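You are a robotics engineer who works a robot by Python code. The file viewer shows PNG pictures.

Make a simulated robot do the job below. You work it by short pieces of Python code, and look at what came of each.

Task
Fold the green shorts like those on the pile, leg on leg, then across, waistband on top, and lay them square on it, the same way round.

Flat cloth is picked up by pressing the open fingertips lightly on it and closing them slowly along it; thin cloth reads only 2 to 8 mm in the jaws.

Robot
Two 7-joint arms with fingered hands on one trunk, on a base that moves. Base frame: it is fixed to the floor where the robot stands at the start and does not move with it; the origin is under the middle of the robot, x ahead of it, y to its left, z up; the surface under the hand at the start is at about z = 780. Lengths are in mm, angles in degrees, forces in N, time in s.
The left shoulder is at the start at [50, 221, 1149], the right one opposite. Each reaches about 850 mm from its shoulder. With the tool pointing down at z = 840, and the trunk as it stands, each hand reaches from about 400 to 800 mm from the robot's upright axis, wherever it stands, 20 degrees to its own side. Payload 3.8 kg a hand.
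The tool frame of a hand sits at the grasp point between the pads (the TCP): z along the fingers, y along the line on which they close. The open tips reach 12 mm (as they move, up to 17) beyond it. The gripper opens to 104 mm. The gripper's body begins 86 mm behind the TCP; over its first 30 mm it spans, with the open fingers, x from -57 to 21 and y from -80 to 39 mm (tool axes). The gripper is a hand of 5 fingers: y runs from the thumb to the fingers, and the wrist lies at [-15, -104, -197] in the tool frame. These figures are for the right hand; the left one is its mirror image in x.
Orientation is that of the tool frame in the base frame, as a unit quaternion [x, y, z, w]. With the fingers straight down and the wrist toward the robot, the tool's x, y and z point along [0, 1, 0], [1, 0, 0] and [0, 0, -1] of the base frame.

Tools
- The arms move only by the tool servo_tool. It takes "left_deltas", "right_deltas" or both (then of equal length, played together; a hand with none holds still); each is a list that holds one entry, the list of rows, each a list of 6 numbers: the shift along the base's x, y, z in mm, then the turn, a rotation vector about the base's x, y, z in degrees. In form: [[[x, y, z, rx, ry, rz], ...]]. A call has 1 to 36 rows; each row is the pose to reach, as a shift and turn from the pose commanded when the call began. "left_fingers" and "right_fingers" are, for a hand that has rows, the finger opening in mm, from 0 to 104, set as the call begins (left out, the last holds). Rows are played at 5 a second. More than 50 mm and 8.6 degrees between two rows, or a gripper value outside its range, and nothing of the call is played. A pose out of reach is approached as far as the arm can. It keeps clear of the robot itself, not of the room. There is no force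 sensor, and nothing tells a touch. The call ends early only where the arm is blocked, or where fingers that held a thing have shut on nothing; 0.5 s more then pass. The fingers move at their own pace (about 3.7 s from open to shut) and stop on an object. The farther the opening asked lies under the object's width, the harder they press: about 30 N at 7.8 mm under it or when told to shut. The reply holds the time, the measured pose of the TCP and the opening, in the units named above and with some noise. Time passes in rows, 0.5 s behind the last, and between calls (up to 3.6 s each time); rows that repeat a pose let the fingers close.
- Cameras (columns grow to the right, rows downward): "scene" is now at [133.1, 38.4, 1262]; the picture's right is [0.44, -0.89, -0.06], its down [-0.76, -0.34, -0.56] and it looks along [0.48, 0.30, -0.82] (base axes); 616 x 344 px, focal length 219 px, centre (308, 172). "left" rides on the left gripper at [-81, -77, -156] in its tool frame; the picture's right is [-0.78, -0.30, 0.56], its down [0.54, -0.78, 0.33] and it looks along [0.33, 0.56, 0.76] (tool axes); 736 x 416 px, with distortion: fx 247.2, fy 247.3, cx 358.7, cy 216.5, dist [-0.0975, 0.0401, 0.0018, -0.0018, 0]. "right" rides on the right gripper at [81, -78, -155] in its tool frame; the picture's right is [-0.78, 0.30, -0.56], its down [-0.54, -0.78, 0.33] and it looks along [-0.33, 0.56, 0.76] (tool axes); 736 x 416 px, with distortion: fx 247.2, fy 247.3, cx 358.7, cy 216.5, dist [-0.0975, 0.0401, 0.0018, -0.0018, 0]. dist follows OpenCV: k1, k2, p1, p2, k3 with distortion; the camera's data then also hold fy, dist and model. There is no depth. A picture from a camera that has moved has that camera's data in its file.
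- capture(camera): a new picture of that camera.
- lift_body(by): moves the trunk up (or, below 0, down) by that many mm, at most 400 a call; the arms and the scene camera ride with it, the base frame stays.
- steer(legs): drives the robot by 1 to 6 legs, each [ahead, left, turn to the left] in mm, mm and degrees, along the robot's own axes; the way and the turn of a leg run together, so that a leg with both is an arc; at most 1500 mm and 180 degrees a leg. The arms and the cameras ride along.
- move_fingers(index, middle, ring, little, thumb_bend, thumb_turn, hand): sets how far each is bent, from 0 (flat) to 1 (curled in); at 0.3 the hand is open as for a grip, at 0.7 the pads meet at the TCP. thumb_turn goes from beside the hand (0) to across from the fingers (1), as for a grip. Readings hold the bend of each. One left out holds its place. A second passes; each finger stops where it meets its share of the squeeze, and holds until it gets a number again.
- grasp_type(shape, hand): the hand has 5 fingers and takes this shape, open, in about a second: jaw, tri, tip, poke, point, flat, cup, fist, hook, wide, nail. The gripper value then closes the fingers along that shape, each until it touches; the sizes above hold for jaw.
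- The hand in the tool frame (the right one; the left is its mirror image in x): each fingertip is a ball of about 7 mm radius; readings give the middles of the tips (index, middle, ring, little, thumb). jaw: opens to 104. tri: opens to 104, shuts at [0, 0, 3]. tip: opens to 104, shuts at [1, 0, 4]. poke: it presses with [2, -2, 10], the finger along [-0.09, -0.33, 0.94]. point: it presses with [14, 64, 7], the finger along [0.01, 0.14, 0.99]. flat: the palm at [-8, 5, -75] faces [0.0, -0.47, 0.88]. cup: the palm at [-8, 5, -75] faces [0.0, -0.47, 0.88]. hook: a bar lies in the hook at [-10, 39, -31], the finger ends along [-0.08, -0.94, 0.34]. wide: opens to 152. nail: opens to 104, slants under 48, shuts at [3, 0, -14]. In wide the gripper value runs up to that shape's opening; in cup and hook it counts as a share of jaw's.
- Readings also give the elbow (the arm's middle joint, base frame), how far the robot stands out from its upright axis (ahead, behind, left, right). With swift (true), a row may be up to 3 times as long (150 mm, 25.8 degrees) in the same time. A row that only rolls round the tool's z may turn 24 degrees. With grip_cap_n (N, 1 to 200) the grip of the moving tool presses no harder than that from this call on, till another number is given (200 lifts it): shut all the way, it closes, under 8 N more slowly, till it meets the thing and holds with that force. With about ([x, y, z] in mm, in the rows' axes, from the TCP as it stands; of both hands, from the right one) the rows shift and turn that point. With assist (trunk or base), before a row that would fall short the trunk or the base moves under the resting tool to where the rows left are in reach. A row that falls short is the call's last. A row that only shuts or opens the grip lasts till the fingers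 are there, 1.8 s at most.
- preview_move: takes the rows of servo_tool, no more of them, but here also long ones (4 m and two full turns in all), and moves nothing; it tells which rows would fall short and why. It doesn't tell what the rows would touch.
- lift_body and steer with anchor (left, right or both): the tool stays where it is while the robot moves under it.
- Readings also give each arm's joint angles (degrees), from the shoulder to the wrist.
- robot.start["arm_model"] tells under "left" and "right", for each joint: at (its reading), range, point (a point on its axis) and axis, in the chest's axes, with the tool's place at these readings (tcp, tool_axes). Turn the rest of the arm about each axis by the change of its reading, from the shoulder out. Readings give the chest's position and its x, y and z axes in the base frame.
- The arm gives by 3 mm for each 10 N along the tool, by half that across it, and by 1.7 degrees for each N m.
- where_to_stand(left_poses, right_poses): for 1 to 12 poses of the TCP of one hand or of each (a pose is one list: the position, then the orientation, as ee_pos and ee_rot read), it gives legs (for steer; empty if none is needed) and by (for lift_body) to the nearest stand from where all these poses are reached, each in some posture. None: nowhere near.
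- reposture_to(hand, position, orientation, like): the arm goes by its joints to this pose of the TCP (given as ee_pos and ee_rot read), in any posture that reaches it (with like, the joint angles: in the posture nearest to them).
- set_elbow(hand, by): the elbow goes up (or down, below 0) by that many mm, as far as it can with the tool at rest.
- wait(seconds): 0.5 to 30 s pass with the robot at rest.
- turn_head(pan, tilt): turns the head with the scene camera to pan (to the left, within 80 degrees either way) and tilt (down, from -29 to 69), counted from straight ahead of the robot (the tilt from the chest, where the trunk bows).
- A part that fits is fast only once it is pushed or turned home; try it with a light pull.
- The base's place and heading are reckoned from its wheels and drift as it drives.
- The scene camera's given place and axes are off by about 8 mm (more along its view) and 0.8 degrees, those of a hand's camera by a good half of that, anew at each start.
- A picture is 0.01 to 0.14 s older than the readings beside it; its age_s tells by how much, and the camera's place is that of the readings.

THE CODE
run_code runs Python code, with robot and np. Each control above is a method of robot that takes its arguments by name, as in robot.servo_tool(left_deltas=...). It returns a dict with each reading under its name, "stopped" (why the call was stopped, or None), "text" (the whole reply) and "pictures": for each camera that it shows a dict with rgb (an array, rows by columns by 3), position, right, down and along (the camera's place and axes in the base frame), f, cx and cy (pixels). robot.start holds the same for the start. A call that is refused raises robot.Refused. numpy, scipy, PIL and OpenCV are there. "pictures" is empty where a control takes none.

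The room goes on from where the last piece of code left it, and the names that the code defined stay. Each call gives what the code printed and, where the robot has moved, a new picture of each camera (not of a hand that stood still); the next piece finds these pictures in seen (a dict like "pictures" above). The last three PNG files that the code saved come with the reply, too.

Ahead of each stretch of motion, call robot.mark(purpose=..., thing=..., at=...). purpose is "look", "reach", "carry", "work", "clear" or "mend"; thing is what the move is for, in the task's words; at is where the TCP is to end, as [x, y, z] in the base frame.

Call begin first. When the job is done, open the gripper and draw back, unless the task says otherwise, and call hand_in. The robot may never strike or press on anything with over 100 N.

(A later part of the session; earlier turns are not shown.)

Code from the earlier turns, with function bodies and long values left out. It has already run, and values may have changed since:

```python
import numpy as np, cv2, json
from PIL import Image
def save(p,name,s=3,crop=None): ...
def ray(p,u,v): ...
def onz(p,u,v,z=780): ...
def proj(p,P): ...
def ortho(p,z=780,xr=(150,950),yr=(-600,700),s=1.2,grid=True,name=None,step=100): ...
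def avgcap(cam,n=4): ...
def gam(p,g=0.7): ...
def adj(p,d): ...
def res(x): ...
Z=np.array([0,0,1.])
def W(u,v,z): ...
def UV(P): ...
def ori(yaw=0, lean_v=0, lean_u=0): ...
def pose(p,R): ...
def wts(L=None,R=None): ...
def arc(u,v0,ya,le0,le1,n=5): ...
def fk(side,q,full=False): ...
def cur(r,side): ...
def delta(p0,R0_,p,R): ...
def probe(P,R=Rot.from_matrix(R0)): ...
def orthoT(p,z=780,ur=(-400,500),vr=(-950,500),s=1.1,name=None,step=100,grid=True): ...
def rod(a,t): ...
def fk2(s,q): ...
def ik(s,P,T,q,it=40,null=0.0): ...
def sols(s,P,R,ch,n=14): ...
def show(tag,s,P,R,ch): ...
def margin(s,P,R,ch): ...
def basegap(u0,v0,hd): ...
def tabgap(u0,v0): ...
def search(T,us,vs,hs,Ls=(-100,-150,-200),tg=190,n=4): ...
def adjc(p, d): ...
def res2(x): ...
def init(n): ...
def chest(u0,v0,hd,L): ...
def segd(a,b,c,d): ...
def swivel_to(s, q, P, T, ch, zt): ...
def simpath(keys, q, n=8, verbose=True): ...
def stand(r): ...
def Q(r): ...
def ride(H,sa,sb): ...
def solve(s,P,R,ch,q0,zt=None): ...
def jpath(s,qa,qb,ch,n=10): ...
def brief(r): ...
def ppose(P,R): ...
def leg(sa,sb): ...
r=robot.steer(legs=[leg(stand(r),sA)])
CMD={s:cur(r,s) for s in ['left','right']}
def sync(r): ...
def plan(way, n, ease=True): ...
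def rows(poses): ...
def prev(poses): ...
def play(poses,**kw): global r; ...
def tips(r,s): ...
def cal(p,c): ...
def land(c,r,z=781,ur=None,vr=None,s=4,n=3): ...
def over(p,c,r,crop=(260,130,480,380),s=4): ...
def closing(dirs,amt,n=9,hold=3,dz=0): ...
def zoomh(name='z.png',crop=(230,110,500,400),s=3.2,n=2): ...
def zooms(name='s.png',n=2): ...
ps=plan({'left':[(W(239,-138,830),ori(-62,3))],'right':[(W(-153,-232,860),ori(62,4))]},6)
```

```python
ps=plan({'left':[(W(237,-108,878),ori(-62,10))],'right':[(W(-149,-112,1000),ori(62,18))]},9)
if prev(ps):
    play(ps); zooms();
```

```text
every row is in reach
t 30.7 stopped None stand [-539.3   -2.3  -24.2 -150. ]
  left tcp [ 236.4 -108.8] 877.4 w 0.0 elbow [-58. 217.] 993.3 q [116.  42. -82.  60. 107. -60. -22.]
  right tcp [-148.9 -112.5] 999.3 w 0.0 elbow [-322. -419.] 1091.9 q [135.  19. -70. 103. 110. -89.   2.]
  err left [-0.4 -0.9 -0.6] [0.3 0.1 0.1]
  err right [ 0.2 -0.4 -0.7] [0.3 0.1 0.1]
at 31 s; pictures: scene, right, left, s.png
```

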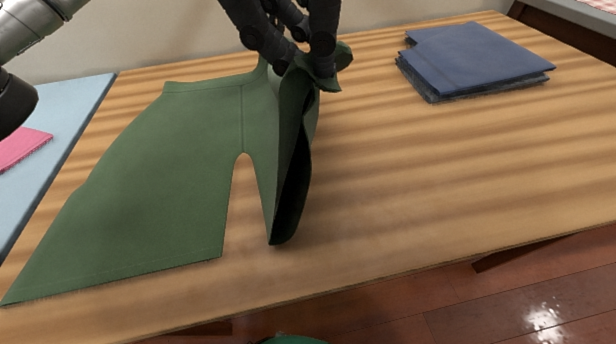

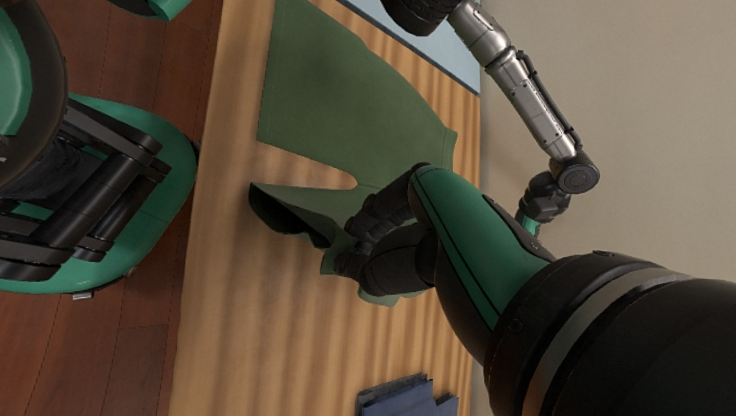

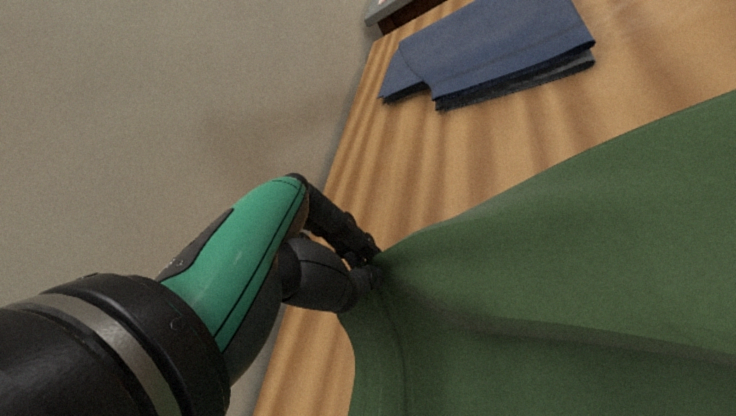

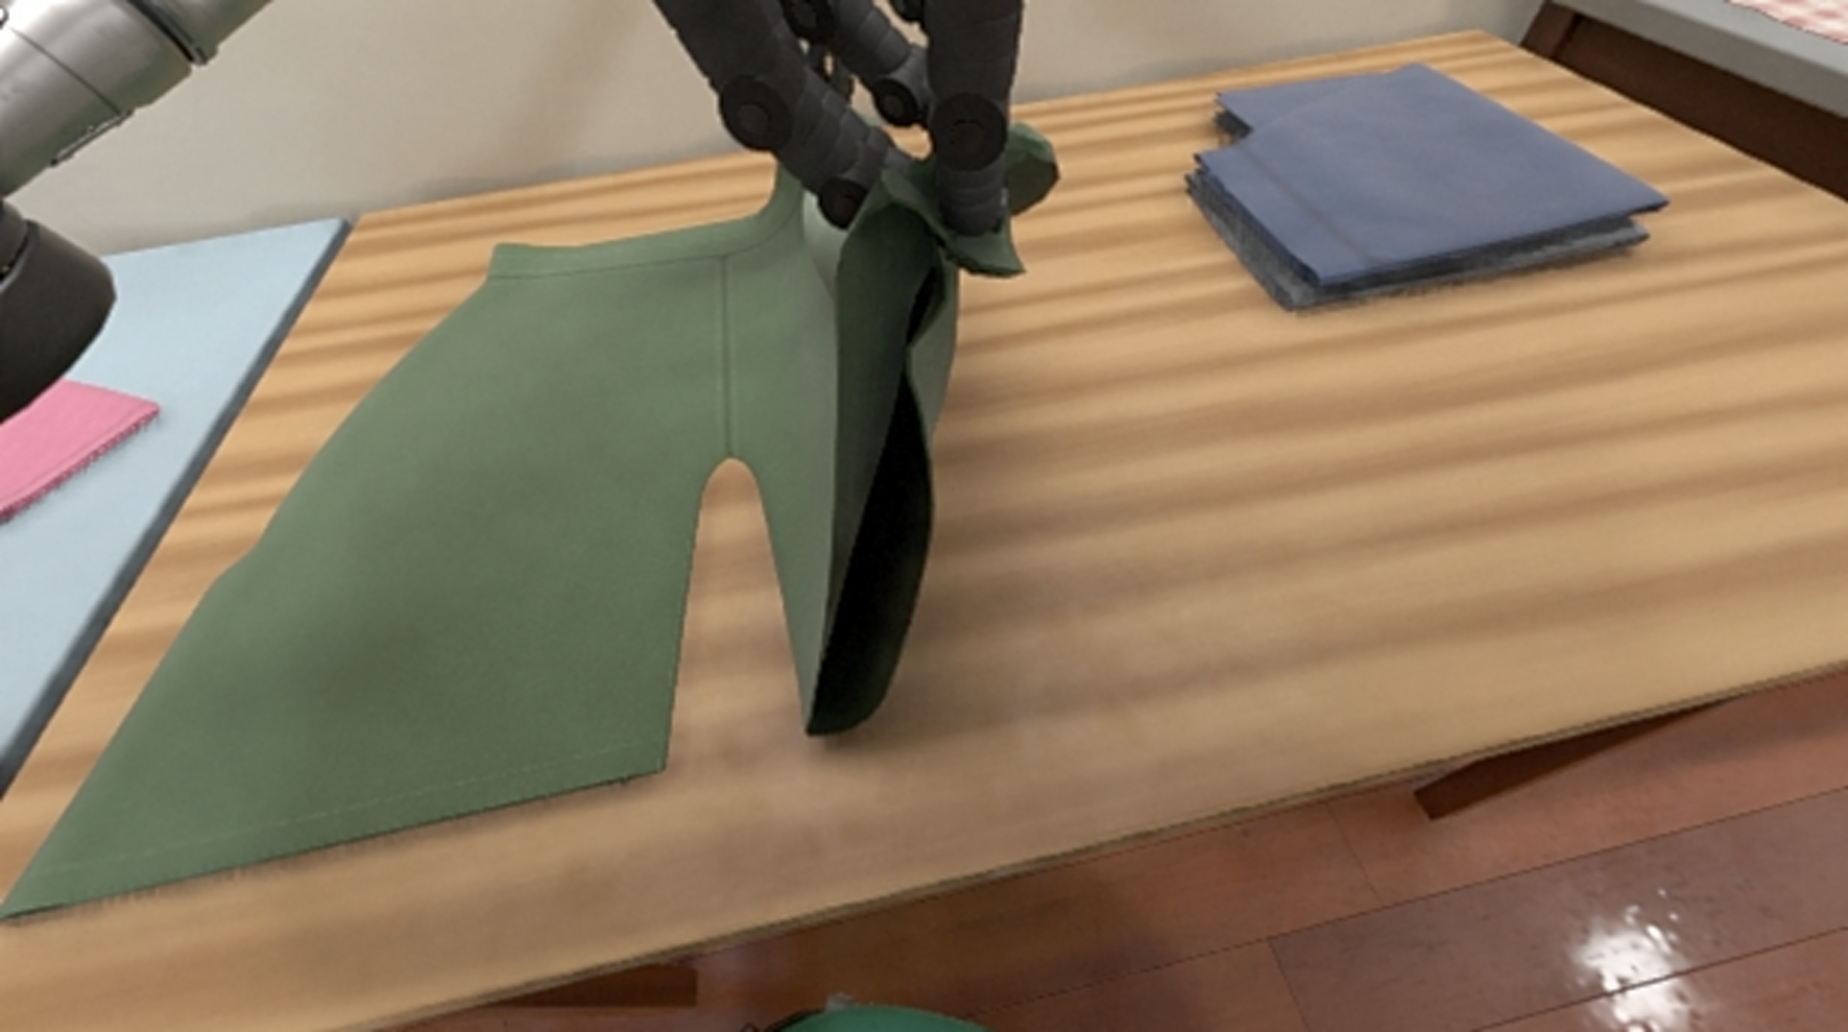

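```python
s_=stand(r)
r=robot.steer(legs=[leg(s_,(-547,203,s_[2]))]); sync(r); brief(r); zooms(); zoomh()
```

```text
t 33.2 stopped None stand [-546.3  205.5  -24.5 -150. ]
  left tcp [231.1  96.2] 877.9 w 0.0 elbow [-63. 422.] 992.9 q [116.  42. -82.  60. 107. -60. -22.]
  right tcp [-154.8   94.3] 999.5 w 0.0 elbow [-327. -211.] 1093.0 q [135.  19. -70. 102. 110. -90.   2.]
at 34 s; pictures: scene, right, left, s.png, z.png
```

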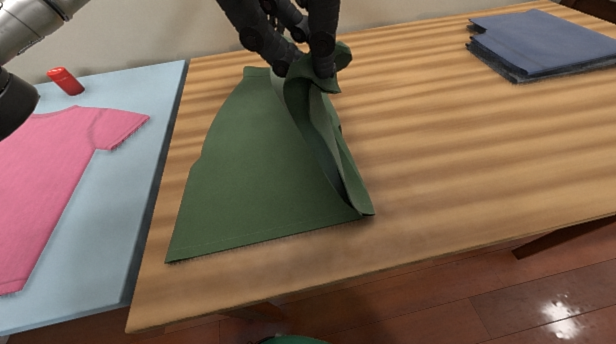

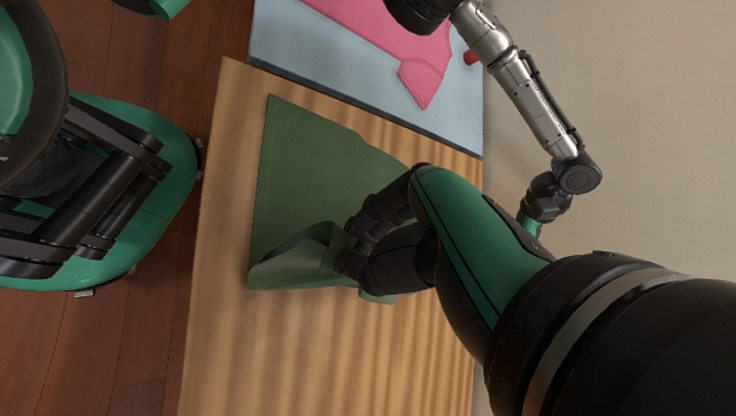

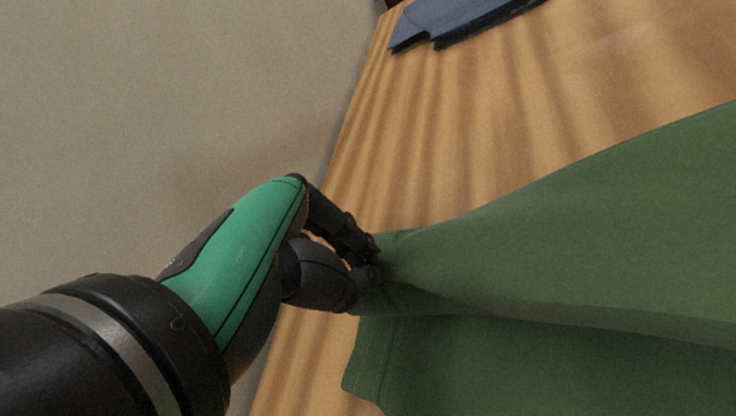

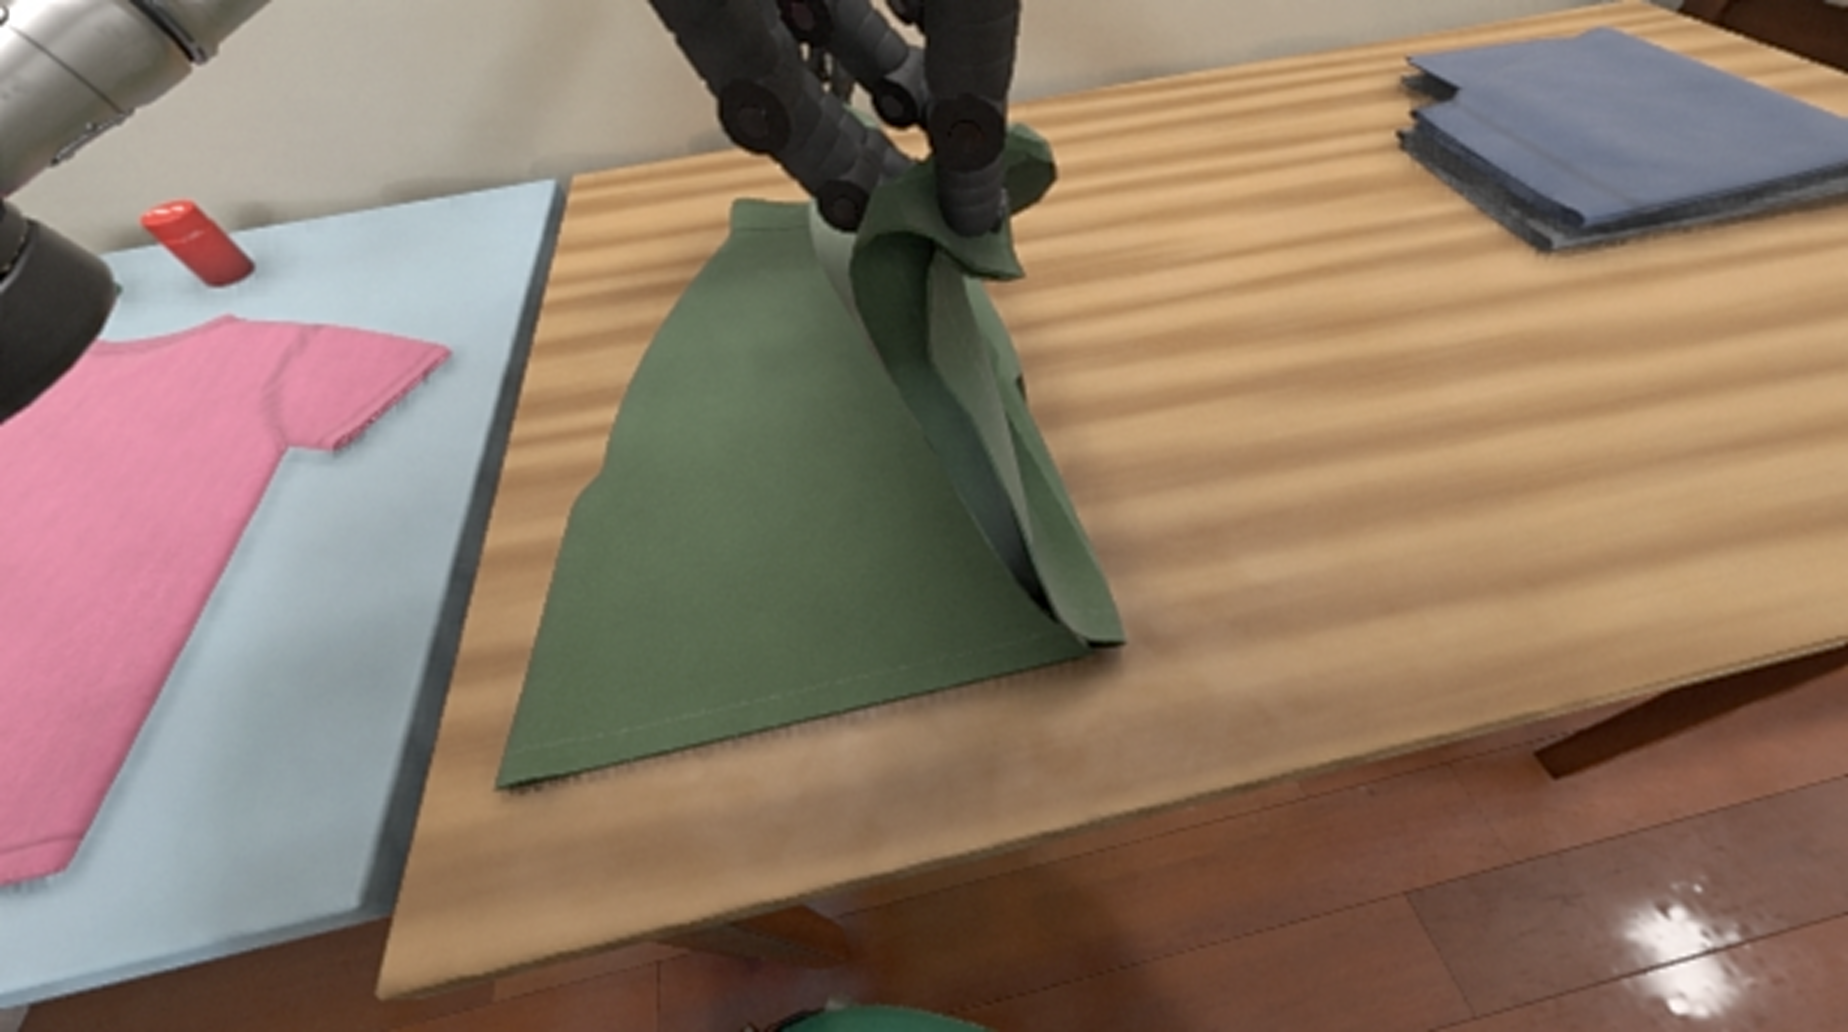

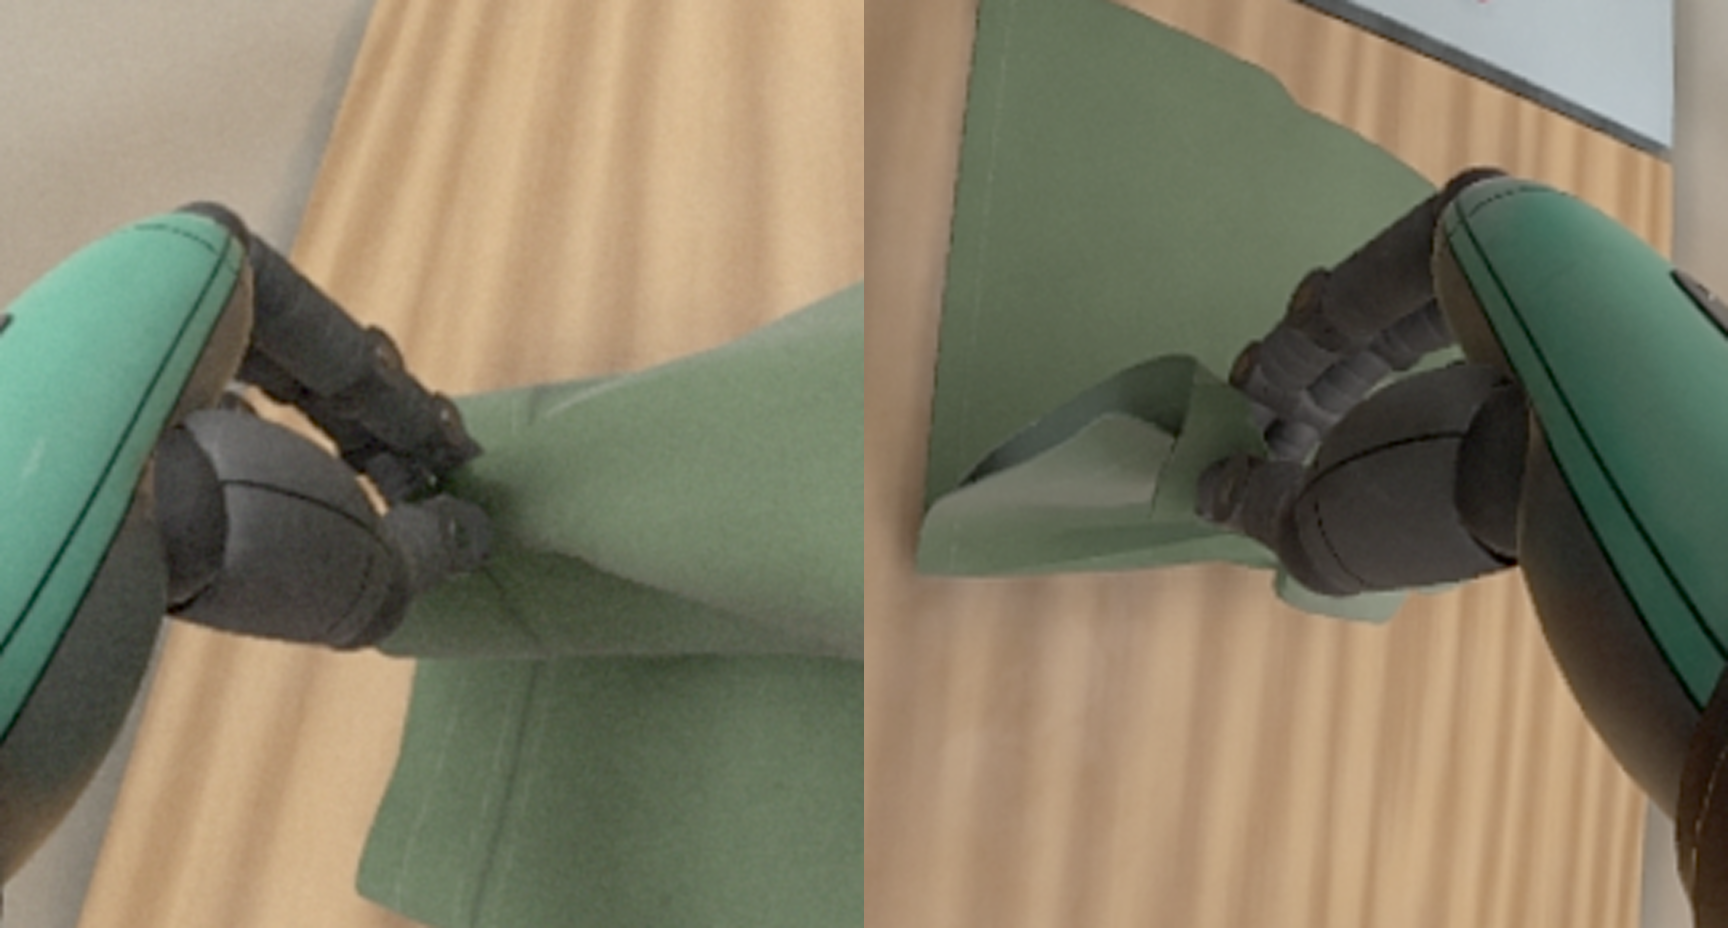

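```python
def tri(names_=('scene','left','right'),z=782,ur=(-300,350),vr=(-80,380),s=1.3,name='o.png',n=2,step=50):
    ims=[];PP={}
    for c in names_:
        p,_=avgcap(c,n); PP[c]=p; ims.append(orthoT(cal(gam(p,0.7),c),z=z,ur=ur,vr=vr,s=s,step=step))
    Image.fromarray(np.hstack(ims)).save(name); return PP
tri()
way={'left':[(W(238,122,850),ori(-62,25)),(W(240,143,815),ori(-62,40))],'right':[(W(-153,185,925),ori(62,30)),(W(-155,252,815),ori(62,42))]}
ps=plan(way,12); prev(ps)
K=[('a',stand(r),dict(CMD)),('b',stand(r),{s:way[s][0] for s in way}),('c',stand(r),{s:way[s][1] for s in way})]
simpath(K,Q(r));
```

```text
every row is in reach
a arm gap 291
    left err 0 [116.  42. -82.  60. 108. -60. -22.] elbow [-64. 420.] 994 min 994
    right err 0 [135.  19. -70. 102. 109. -89.   2.] elbow [-326. -211.] 1094 min 1094
b arm gap 203
    left err 0 [103.  51. -73.  64. 121. -50. -34.] elbow [-78. 465.] 951 min 951
    right err 0 [138.  -2. -80.  97. 102. -87.  11.] elbow [-283. -115.] 1106 min 1096
c arm gap 140
    left err 0 [ 86.  54. -61.  63. 140. -46. -54.] elbow [-94. 485.] 905 min 905
    right err 33 [120. -20. -84.  88.  79. -98.  20.] elbow [-243.  -36.] 1014 min 1014
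at 34 s; pictures: scene, o.png
```

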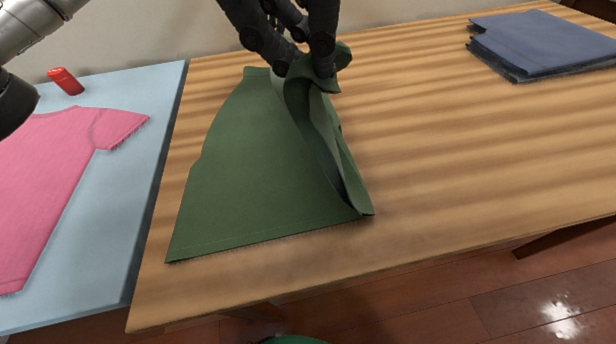

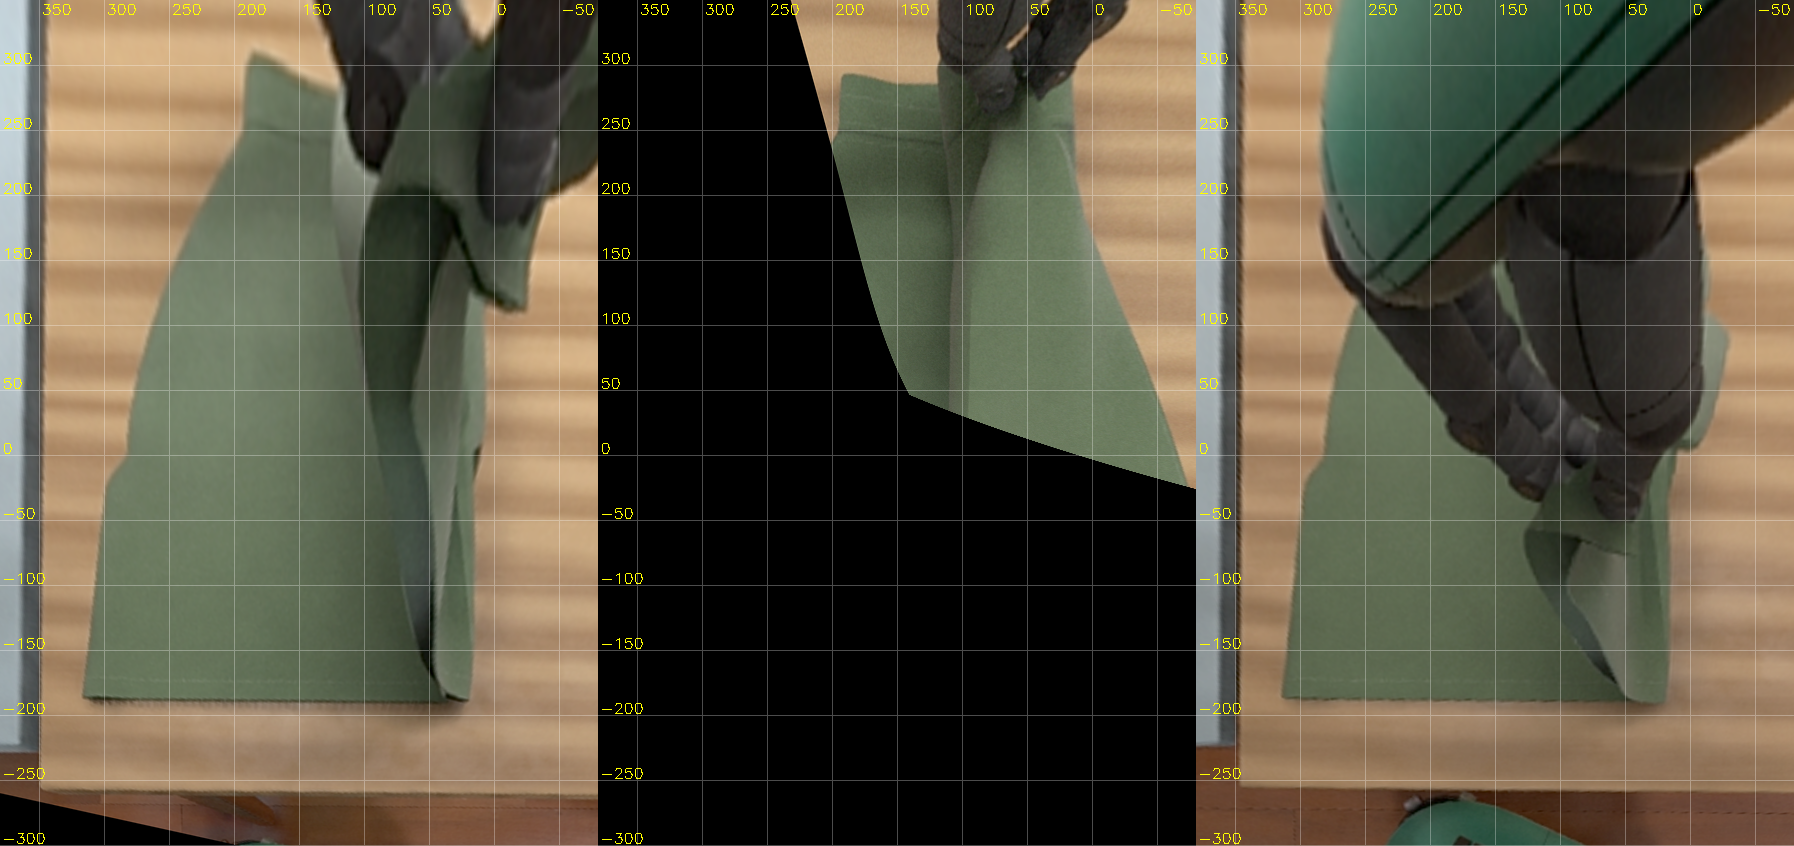

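```python
way={'left':[(W(238,122,850),ori(-62,25)),(W(240,143,818),ori(-62,38))],'right':[(W(-153,185,925),ori(62,30)),(W(-155,252,818),ori(62,42))]}
play(plan(way,12)); zooms(); zoomh(); tri(ur=(-280,340),vr=(-60,400));
```

```text
t 37.0 stopped None stand [-546.4  205.4  -24.5 -150. ]
  left tcp [240.  142.4] 818.2 w 0.0 elbow [-91. 486.] 907.1 q [ 88.  54. -61.  64. 136. -46. -51.]
  right tcp [-155.5  251.5] 817.9 w 0.0 elbow [-264.   -8.] 1080.0 q [137. -23. -93.  86.  97. -85.  16.]
  err left [ 0.2 -0.6  0.2] [-0.3 -0.1 -0.1]
  err right [-0.3 -0.6 -0.1] [ 0.1  0.  -0. ]
at 37 s; pictures: scene, right, left, s.png, z.png, o.png
```

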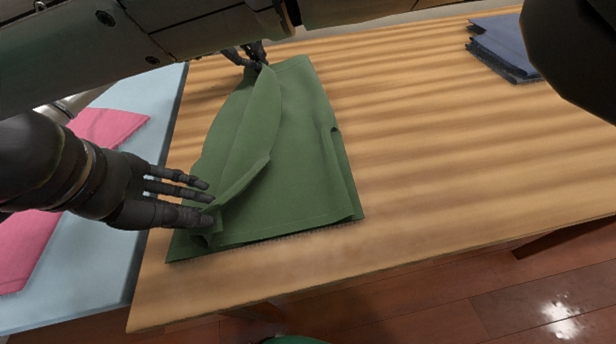

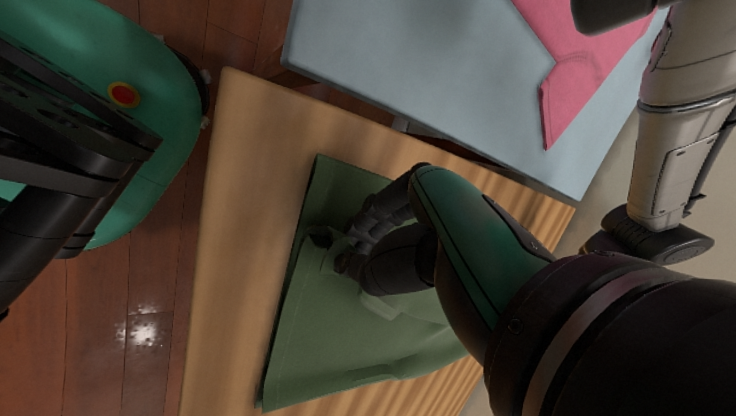

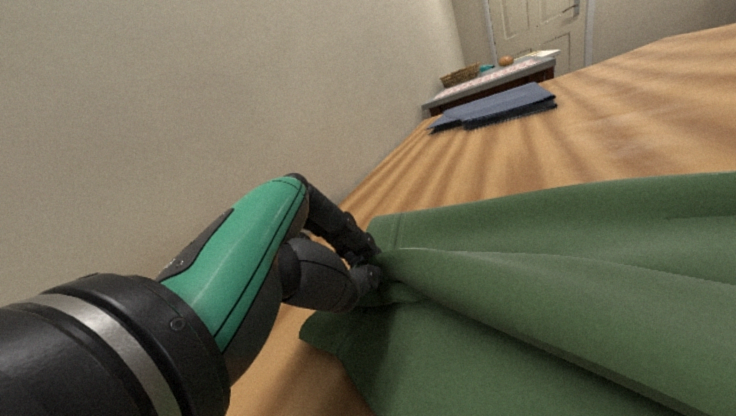

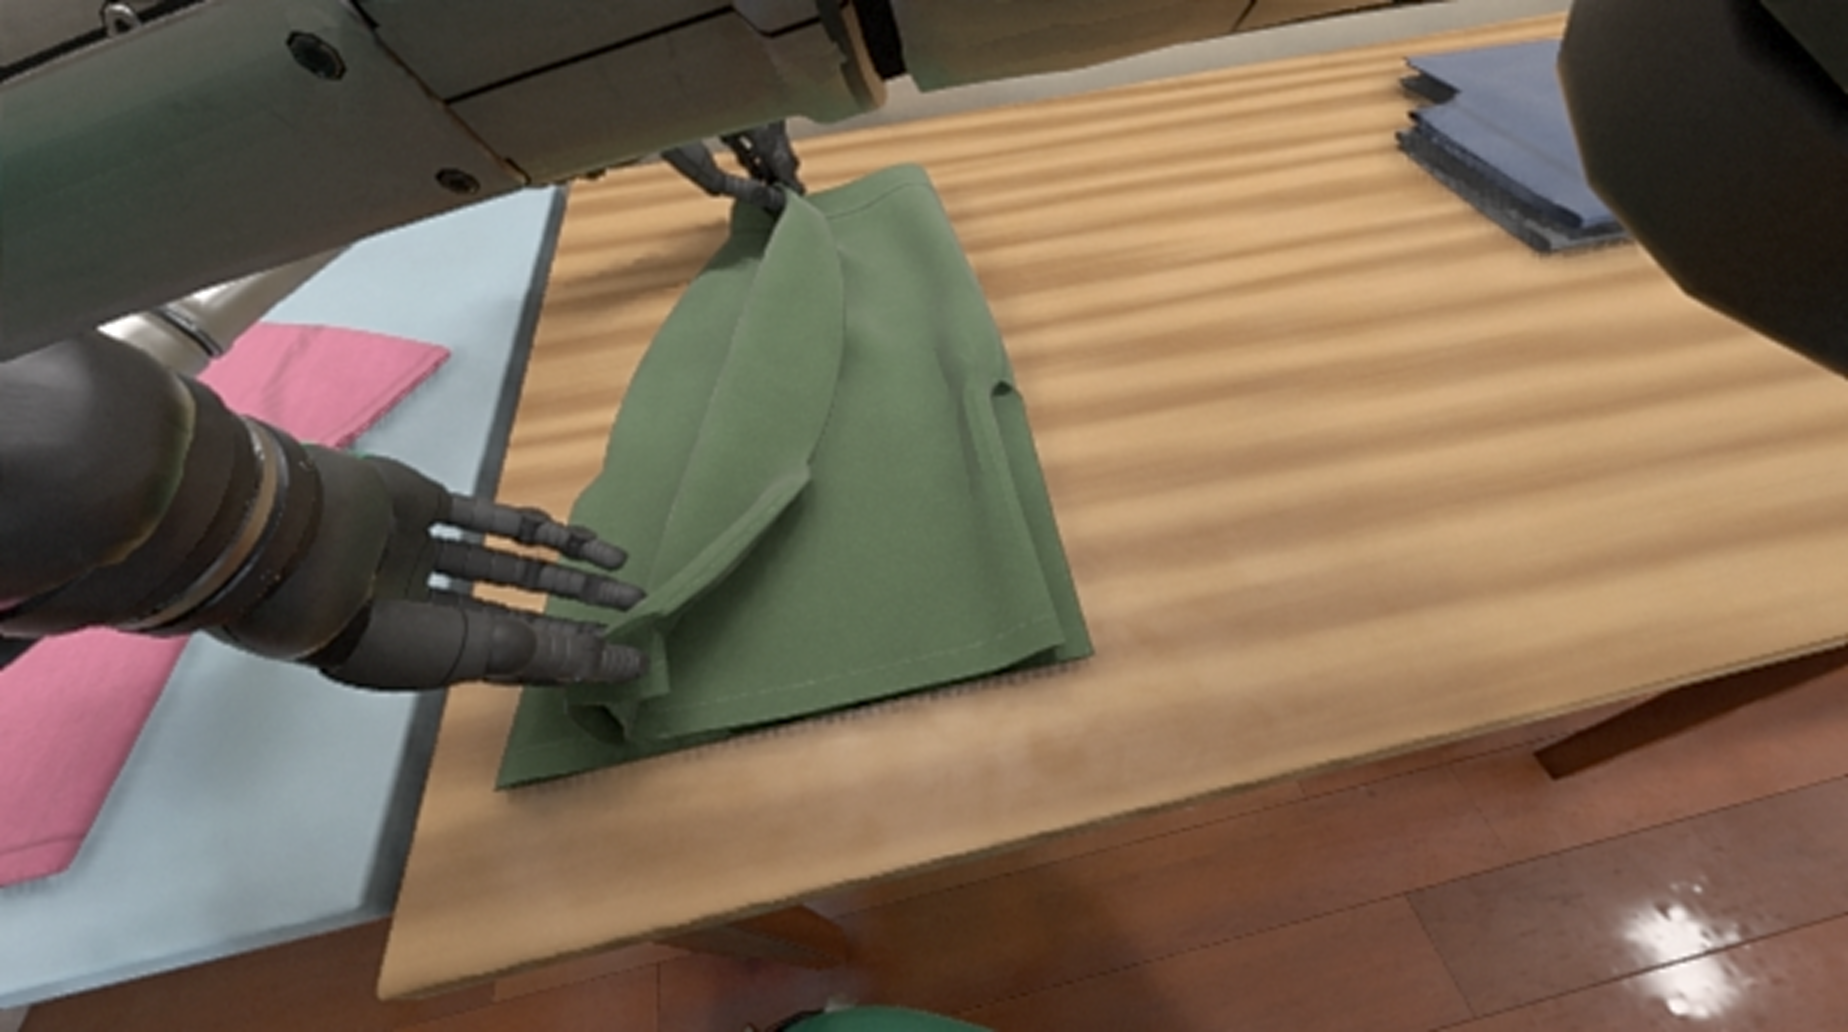

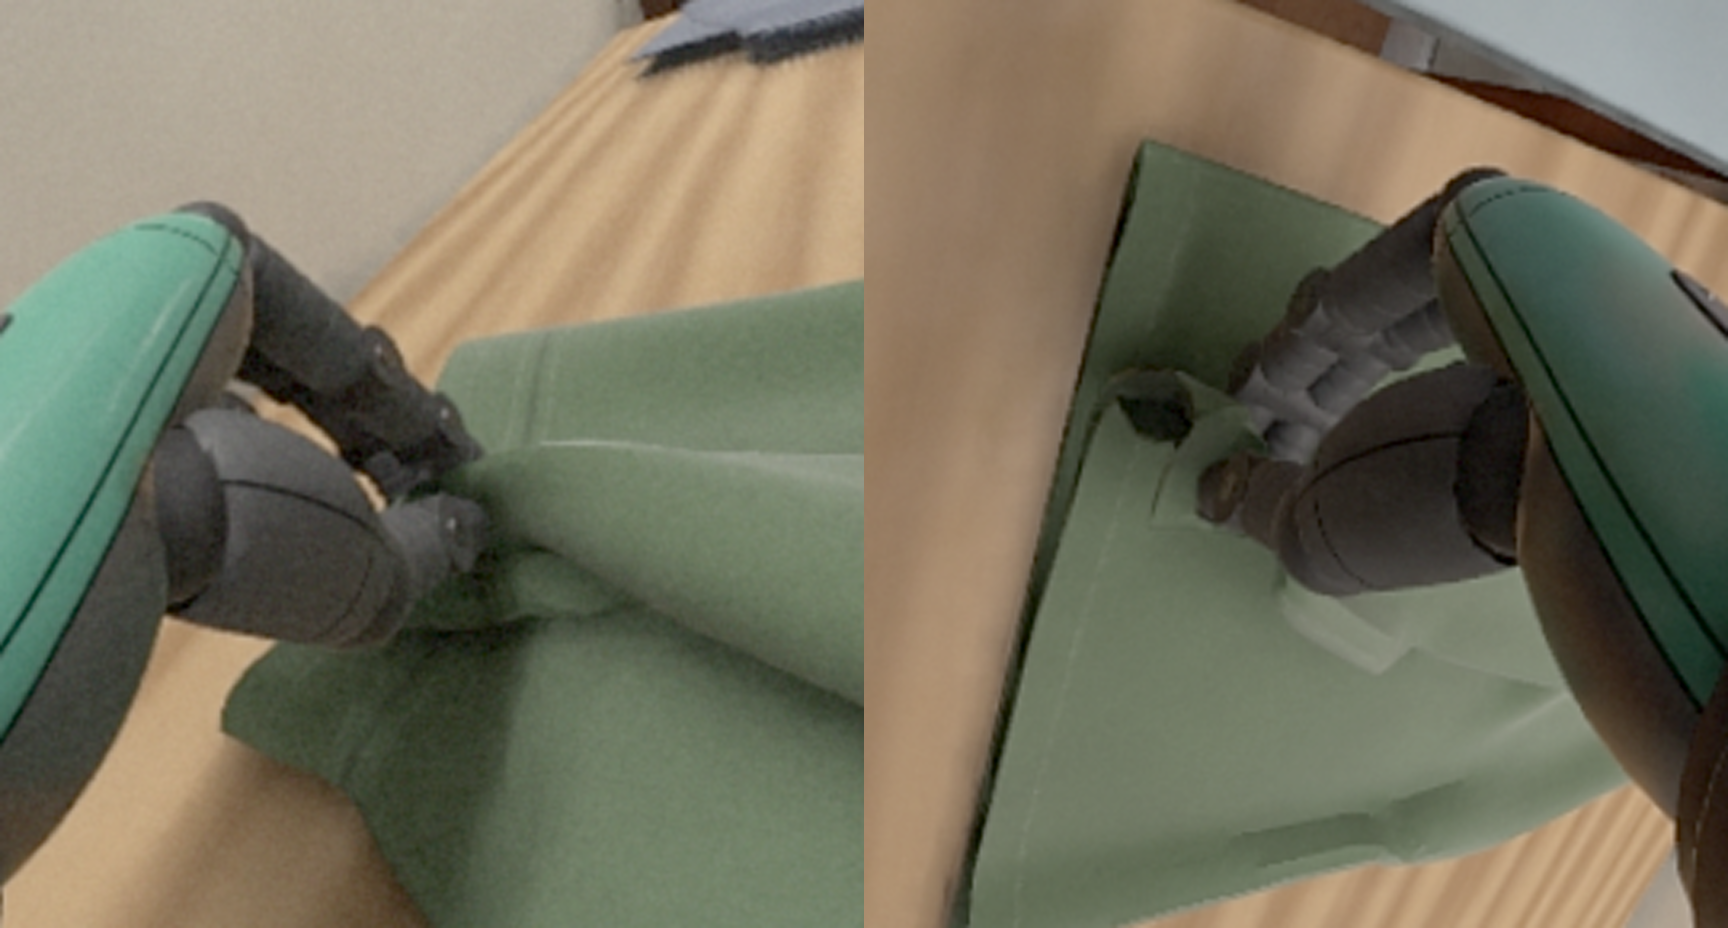

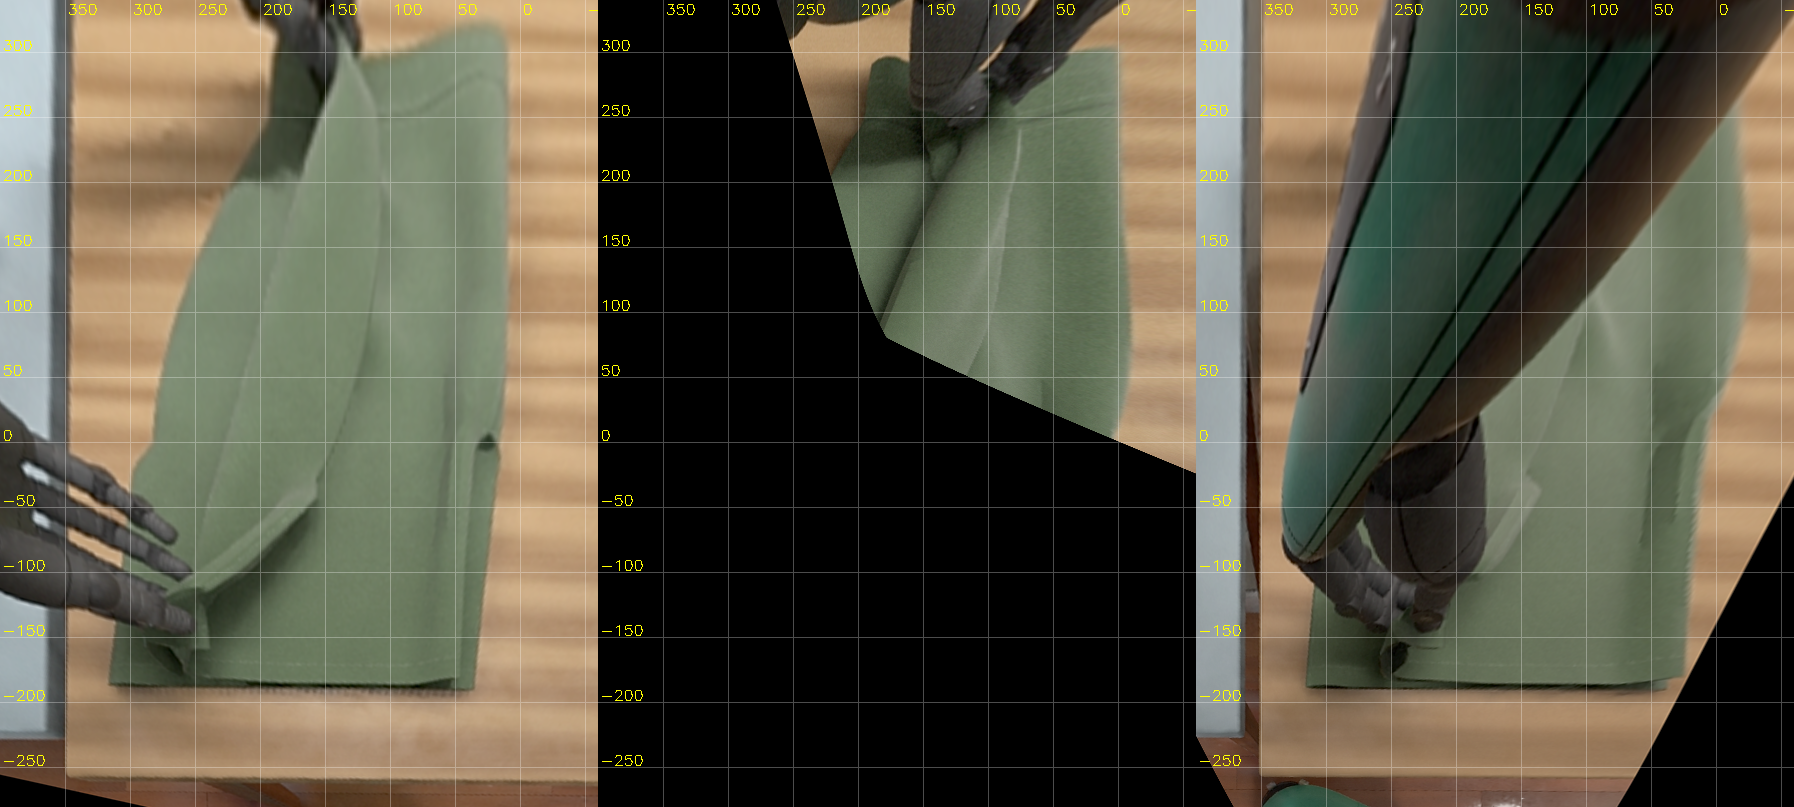

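```python
way={'left':[(W(240,141,816),ori(-62,38))],'right':[(W(-157,248,816),ori(62,42))]}
play(plan(way,7),left_fingers=45,right_fingers=45); zooms(); zoomh()
for s in CMD: print(tips(r,s))
```

```text
t 39.5 stopped None stand [-546.3  205.5  -24.5 -150. ]
  left tcp [239.5 140.3] 816.2 w 45.9 elbow [-91. 486.] 906.0 q [ 88.  54. -61.  64. 136. -46. -51.]
  right tcp [-157.4  247.5] 815.8 w 46.5 elbow [-262.  -13.] 1079.9 q [137. -22. -93.  88.  97. -85.  17.]
  err left [-0.3 -0.8  0.2] [-0.3 -0.1 -0.1]
  err right [-0.3 -0.6 -0.2] [ 0.2  0.1 -0.2]
[[248.3 114.6 831. ]
 [263.1 121.2 825.9]
 [278.4 129.6 824.8]
 [291.9 141.4 829.8]
 [225.2 159.6 796.7]]
[[-147.9  267.5  793.5]
 [-133.5  261.3  799.6]
 [-118.1  257.4  806.8]
 [-105.1  261.6  819. ]
 [-172.4  225.3  832.2]]
at 40 s; pictures: scene, right, left, s.png, z.png
```

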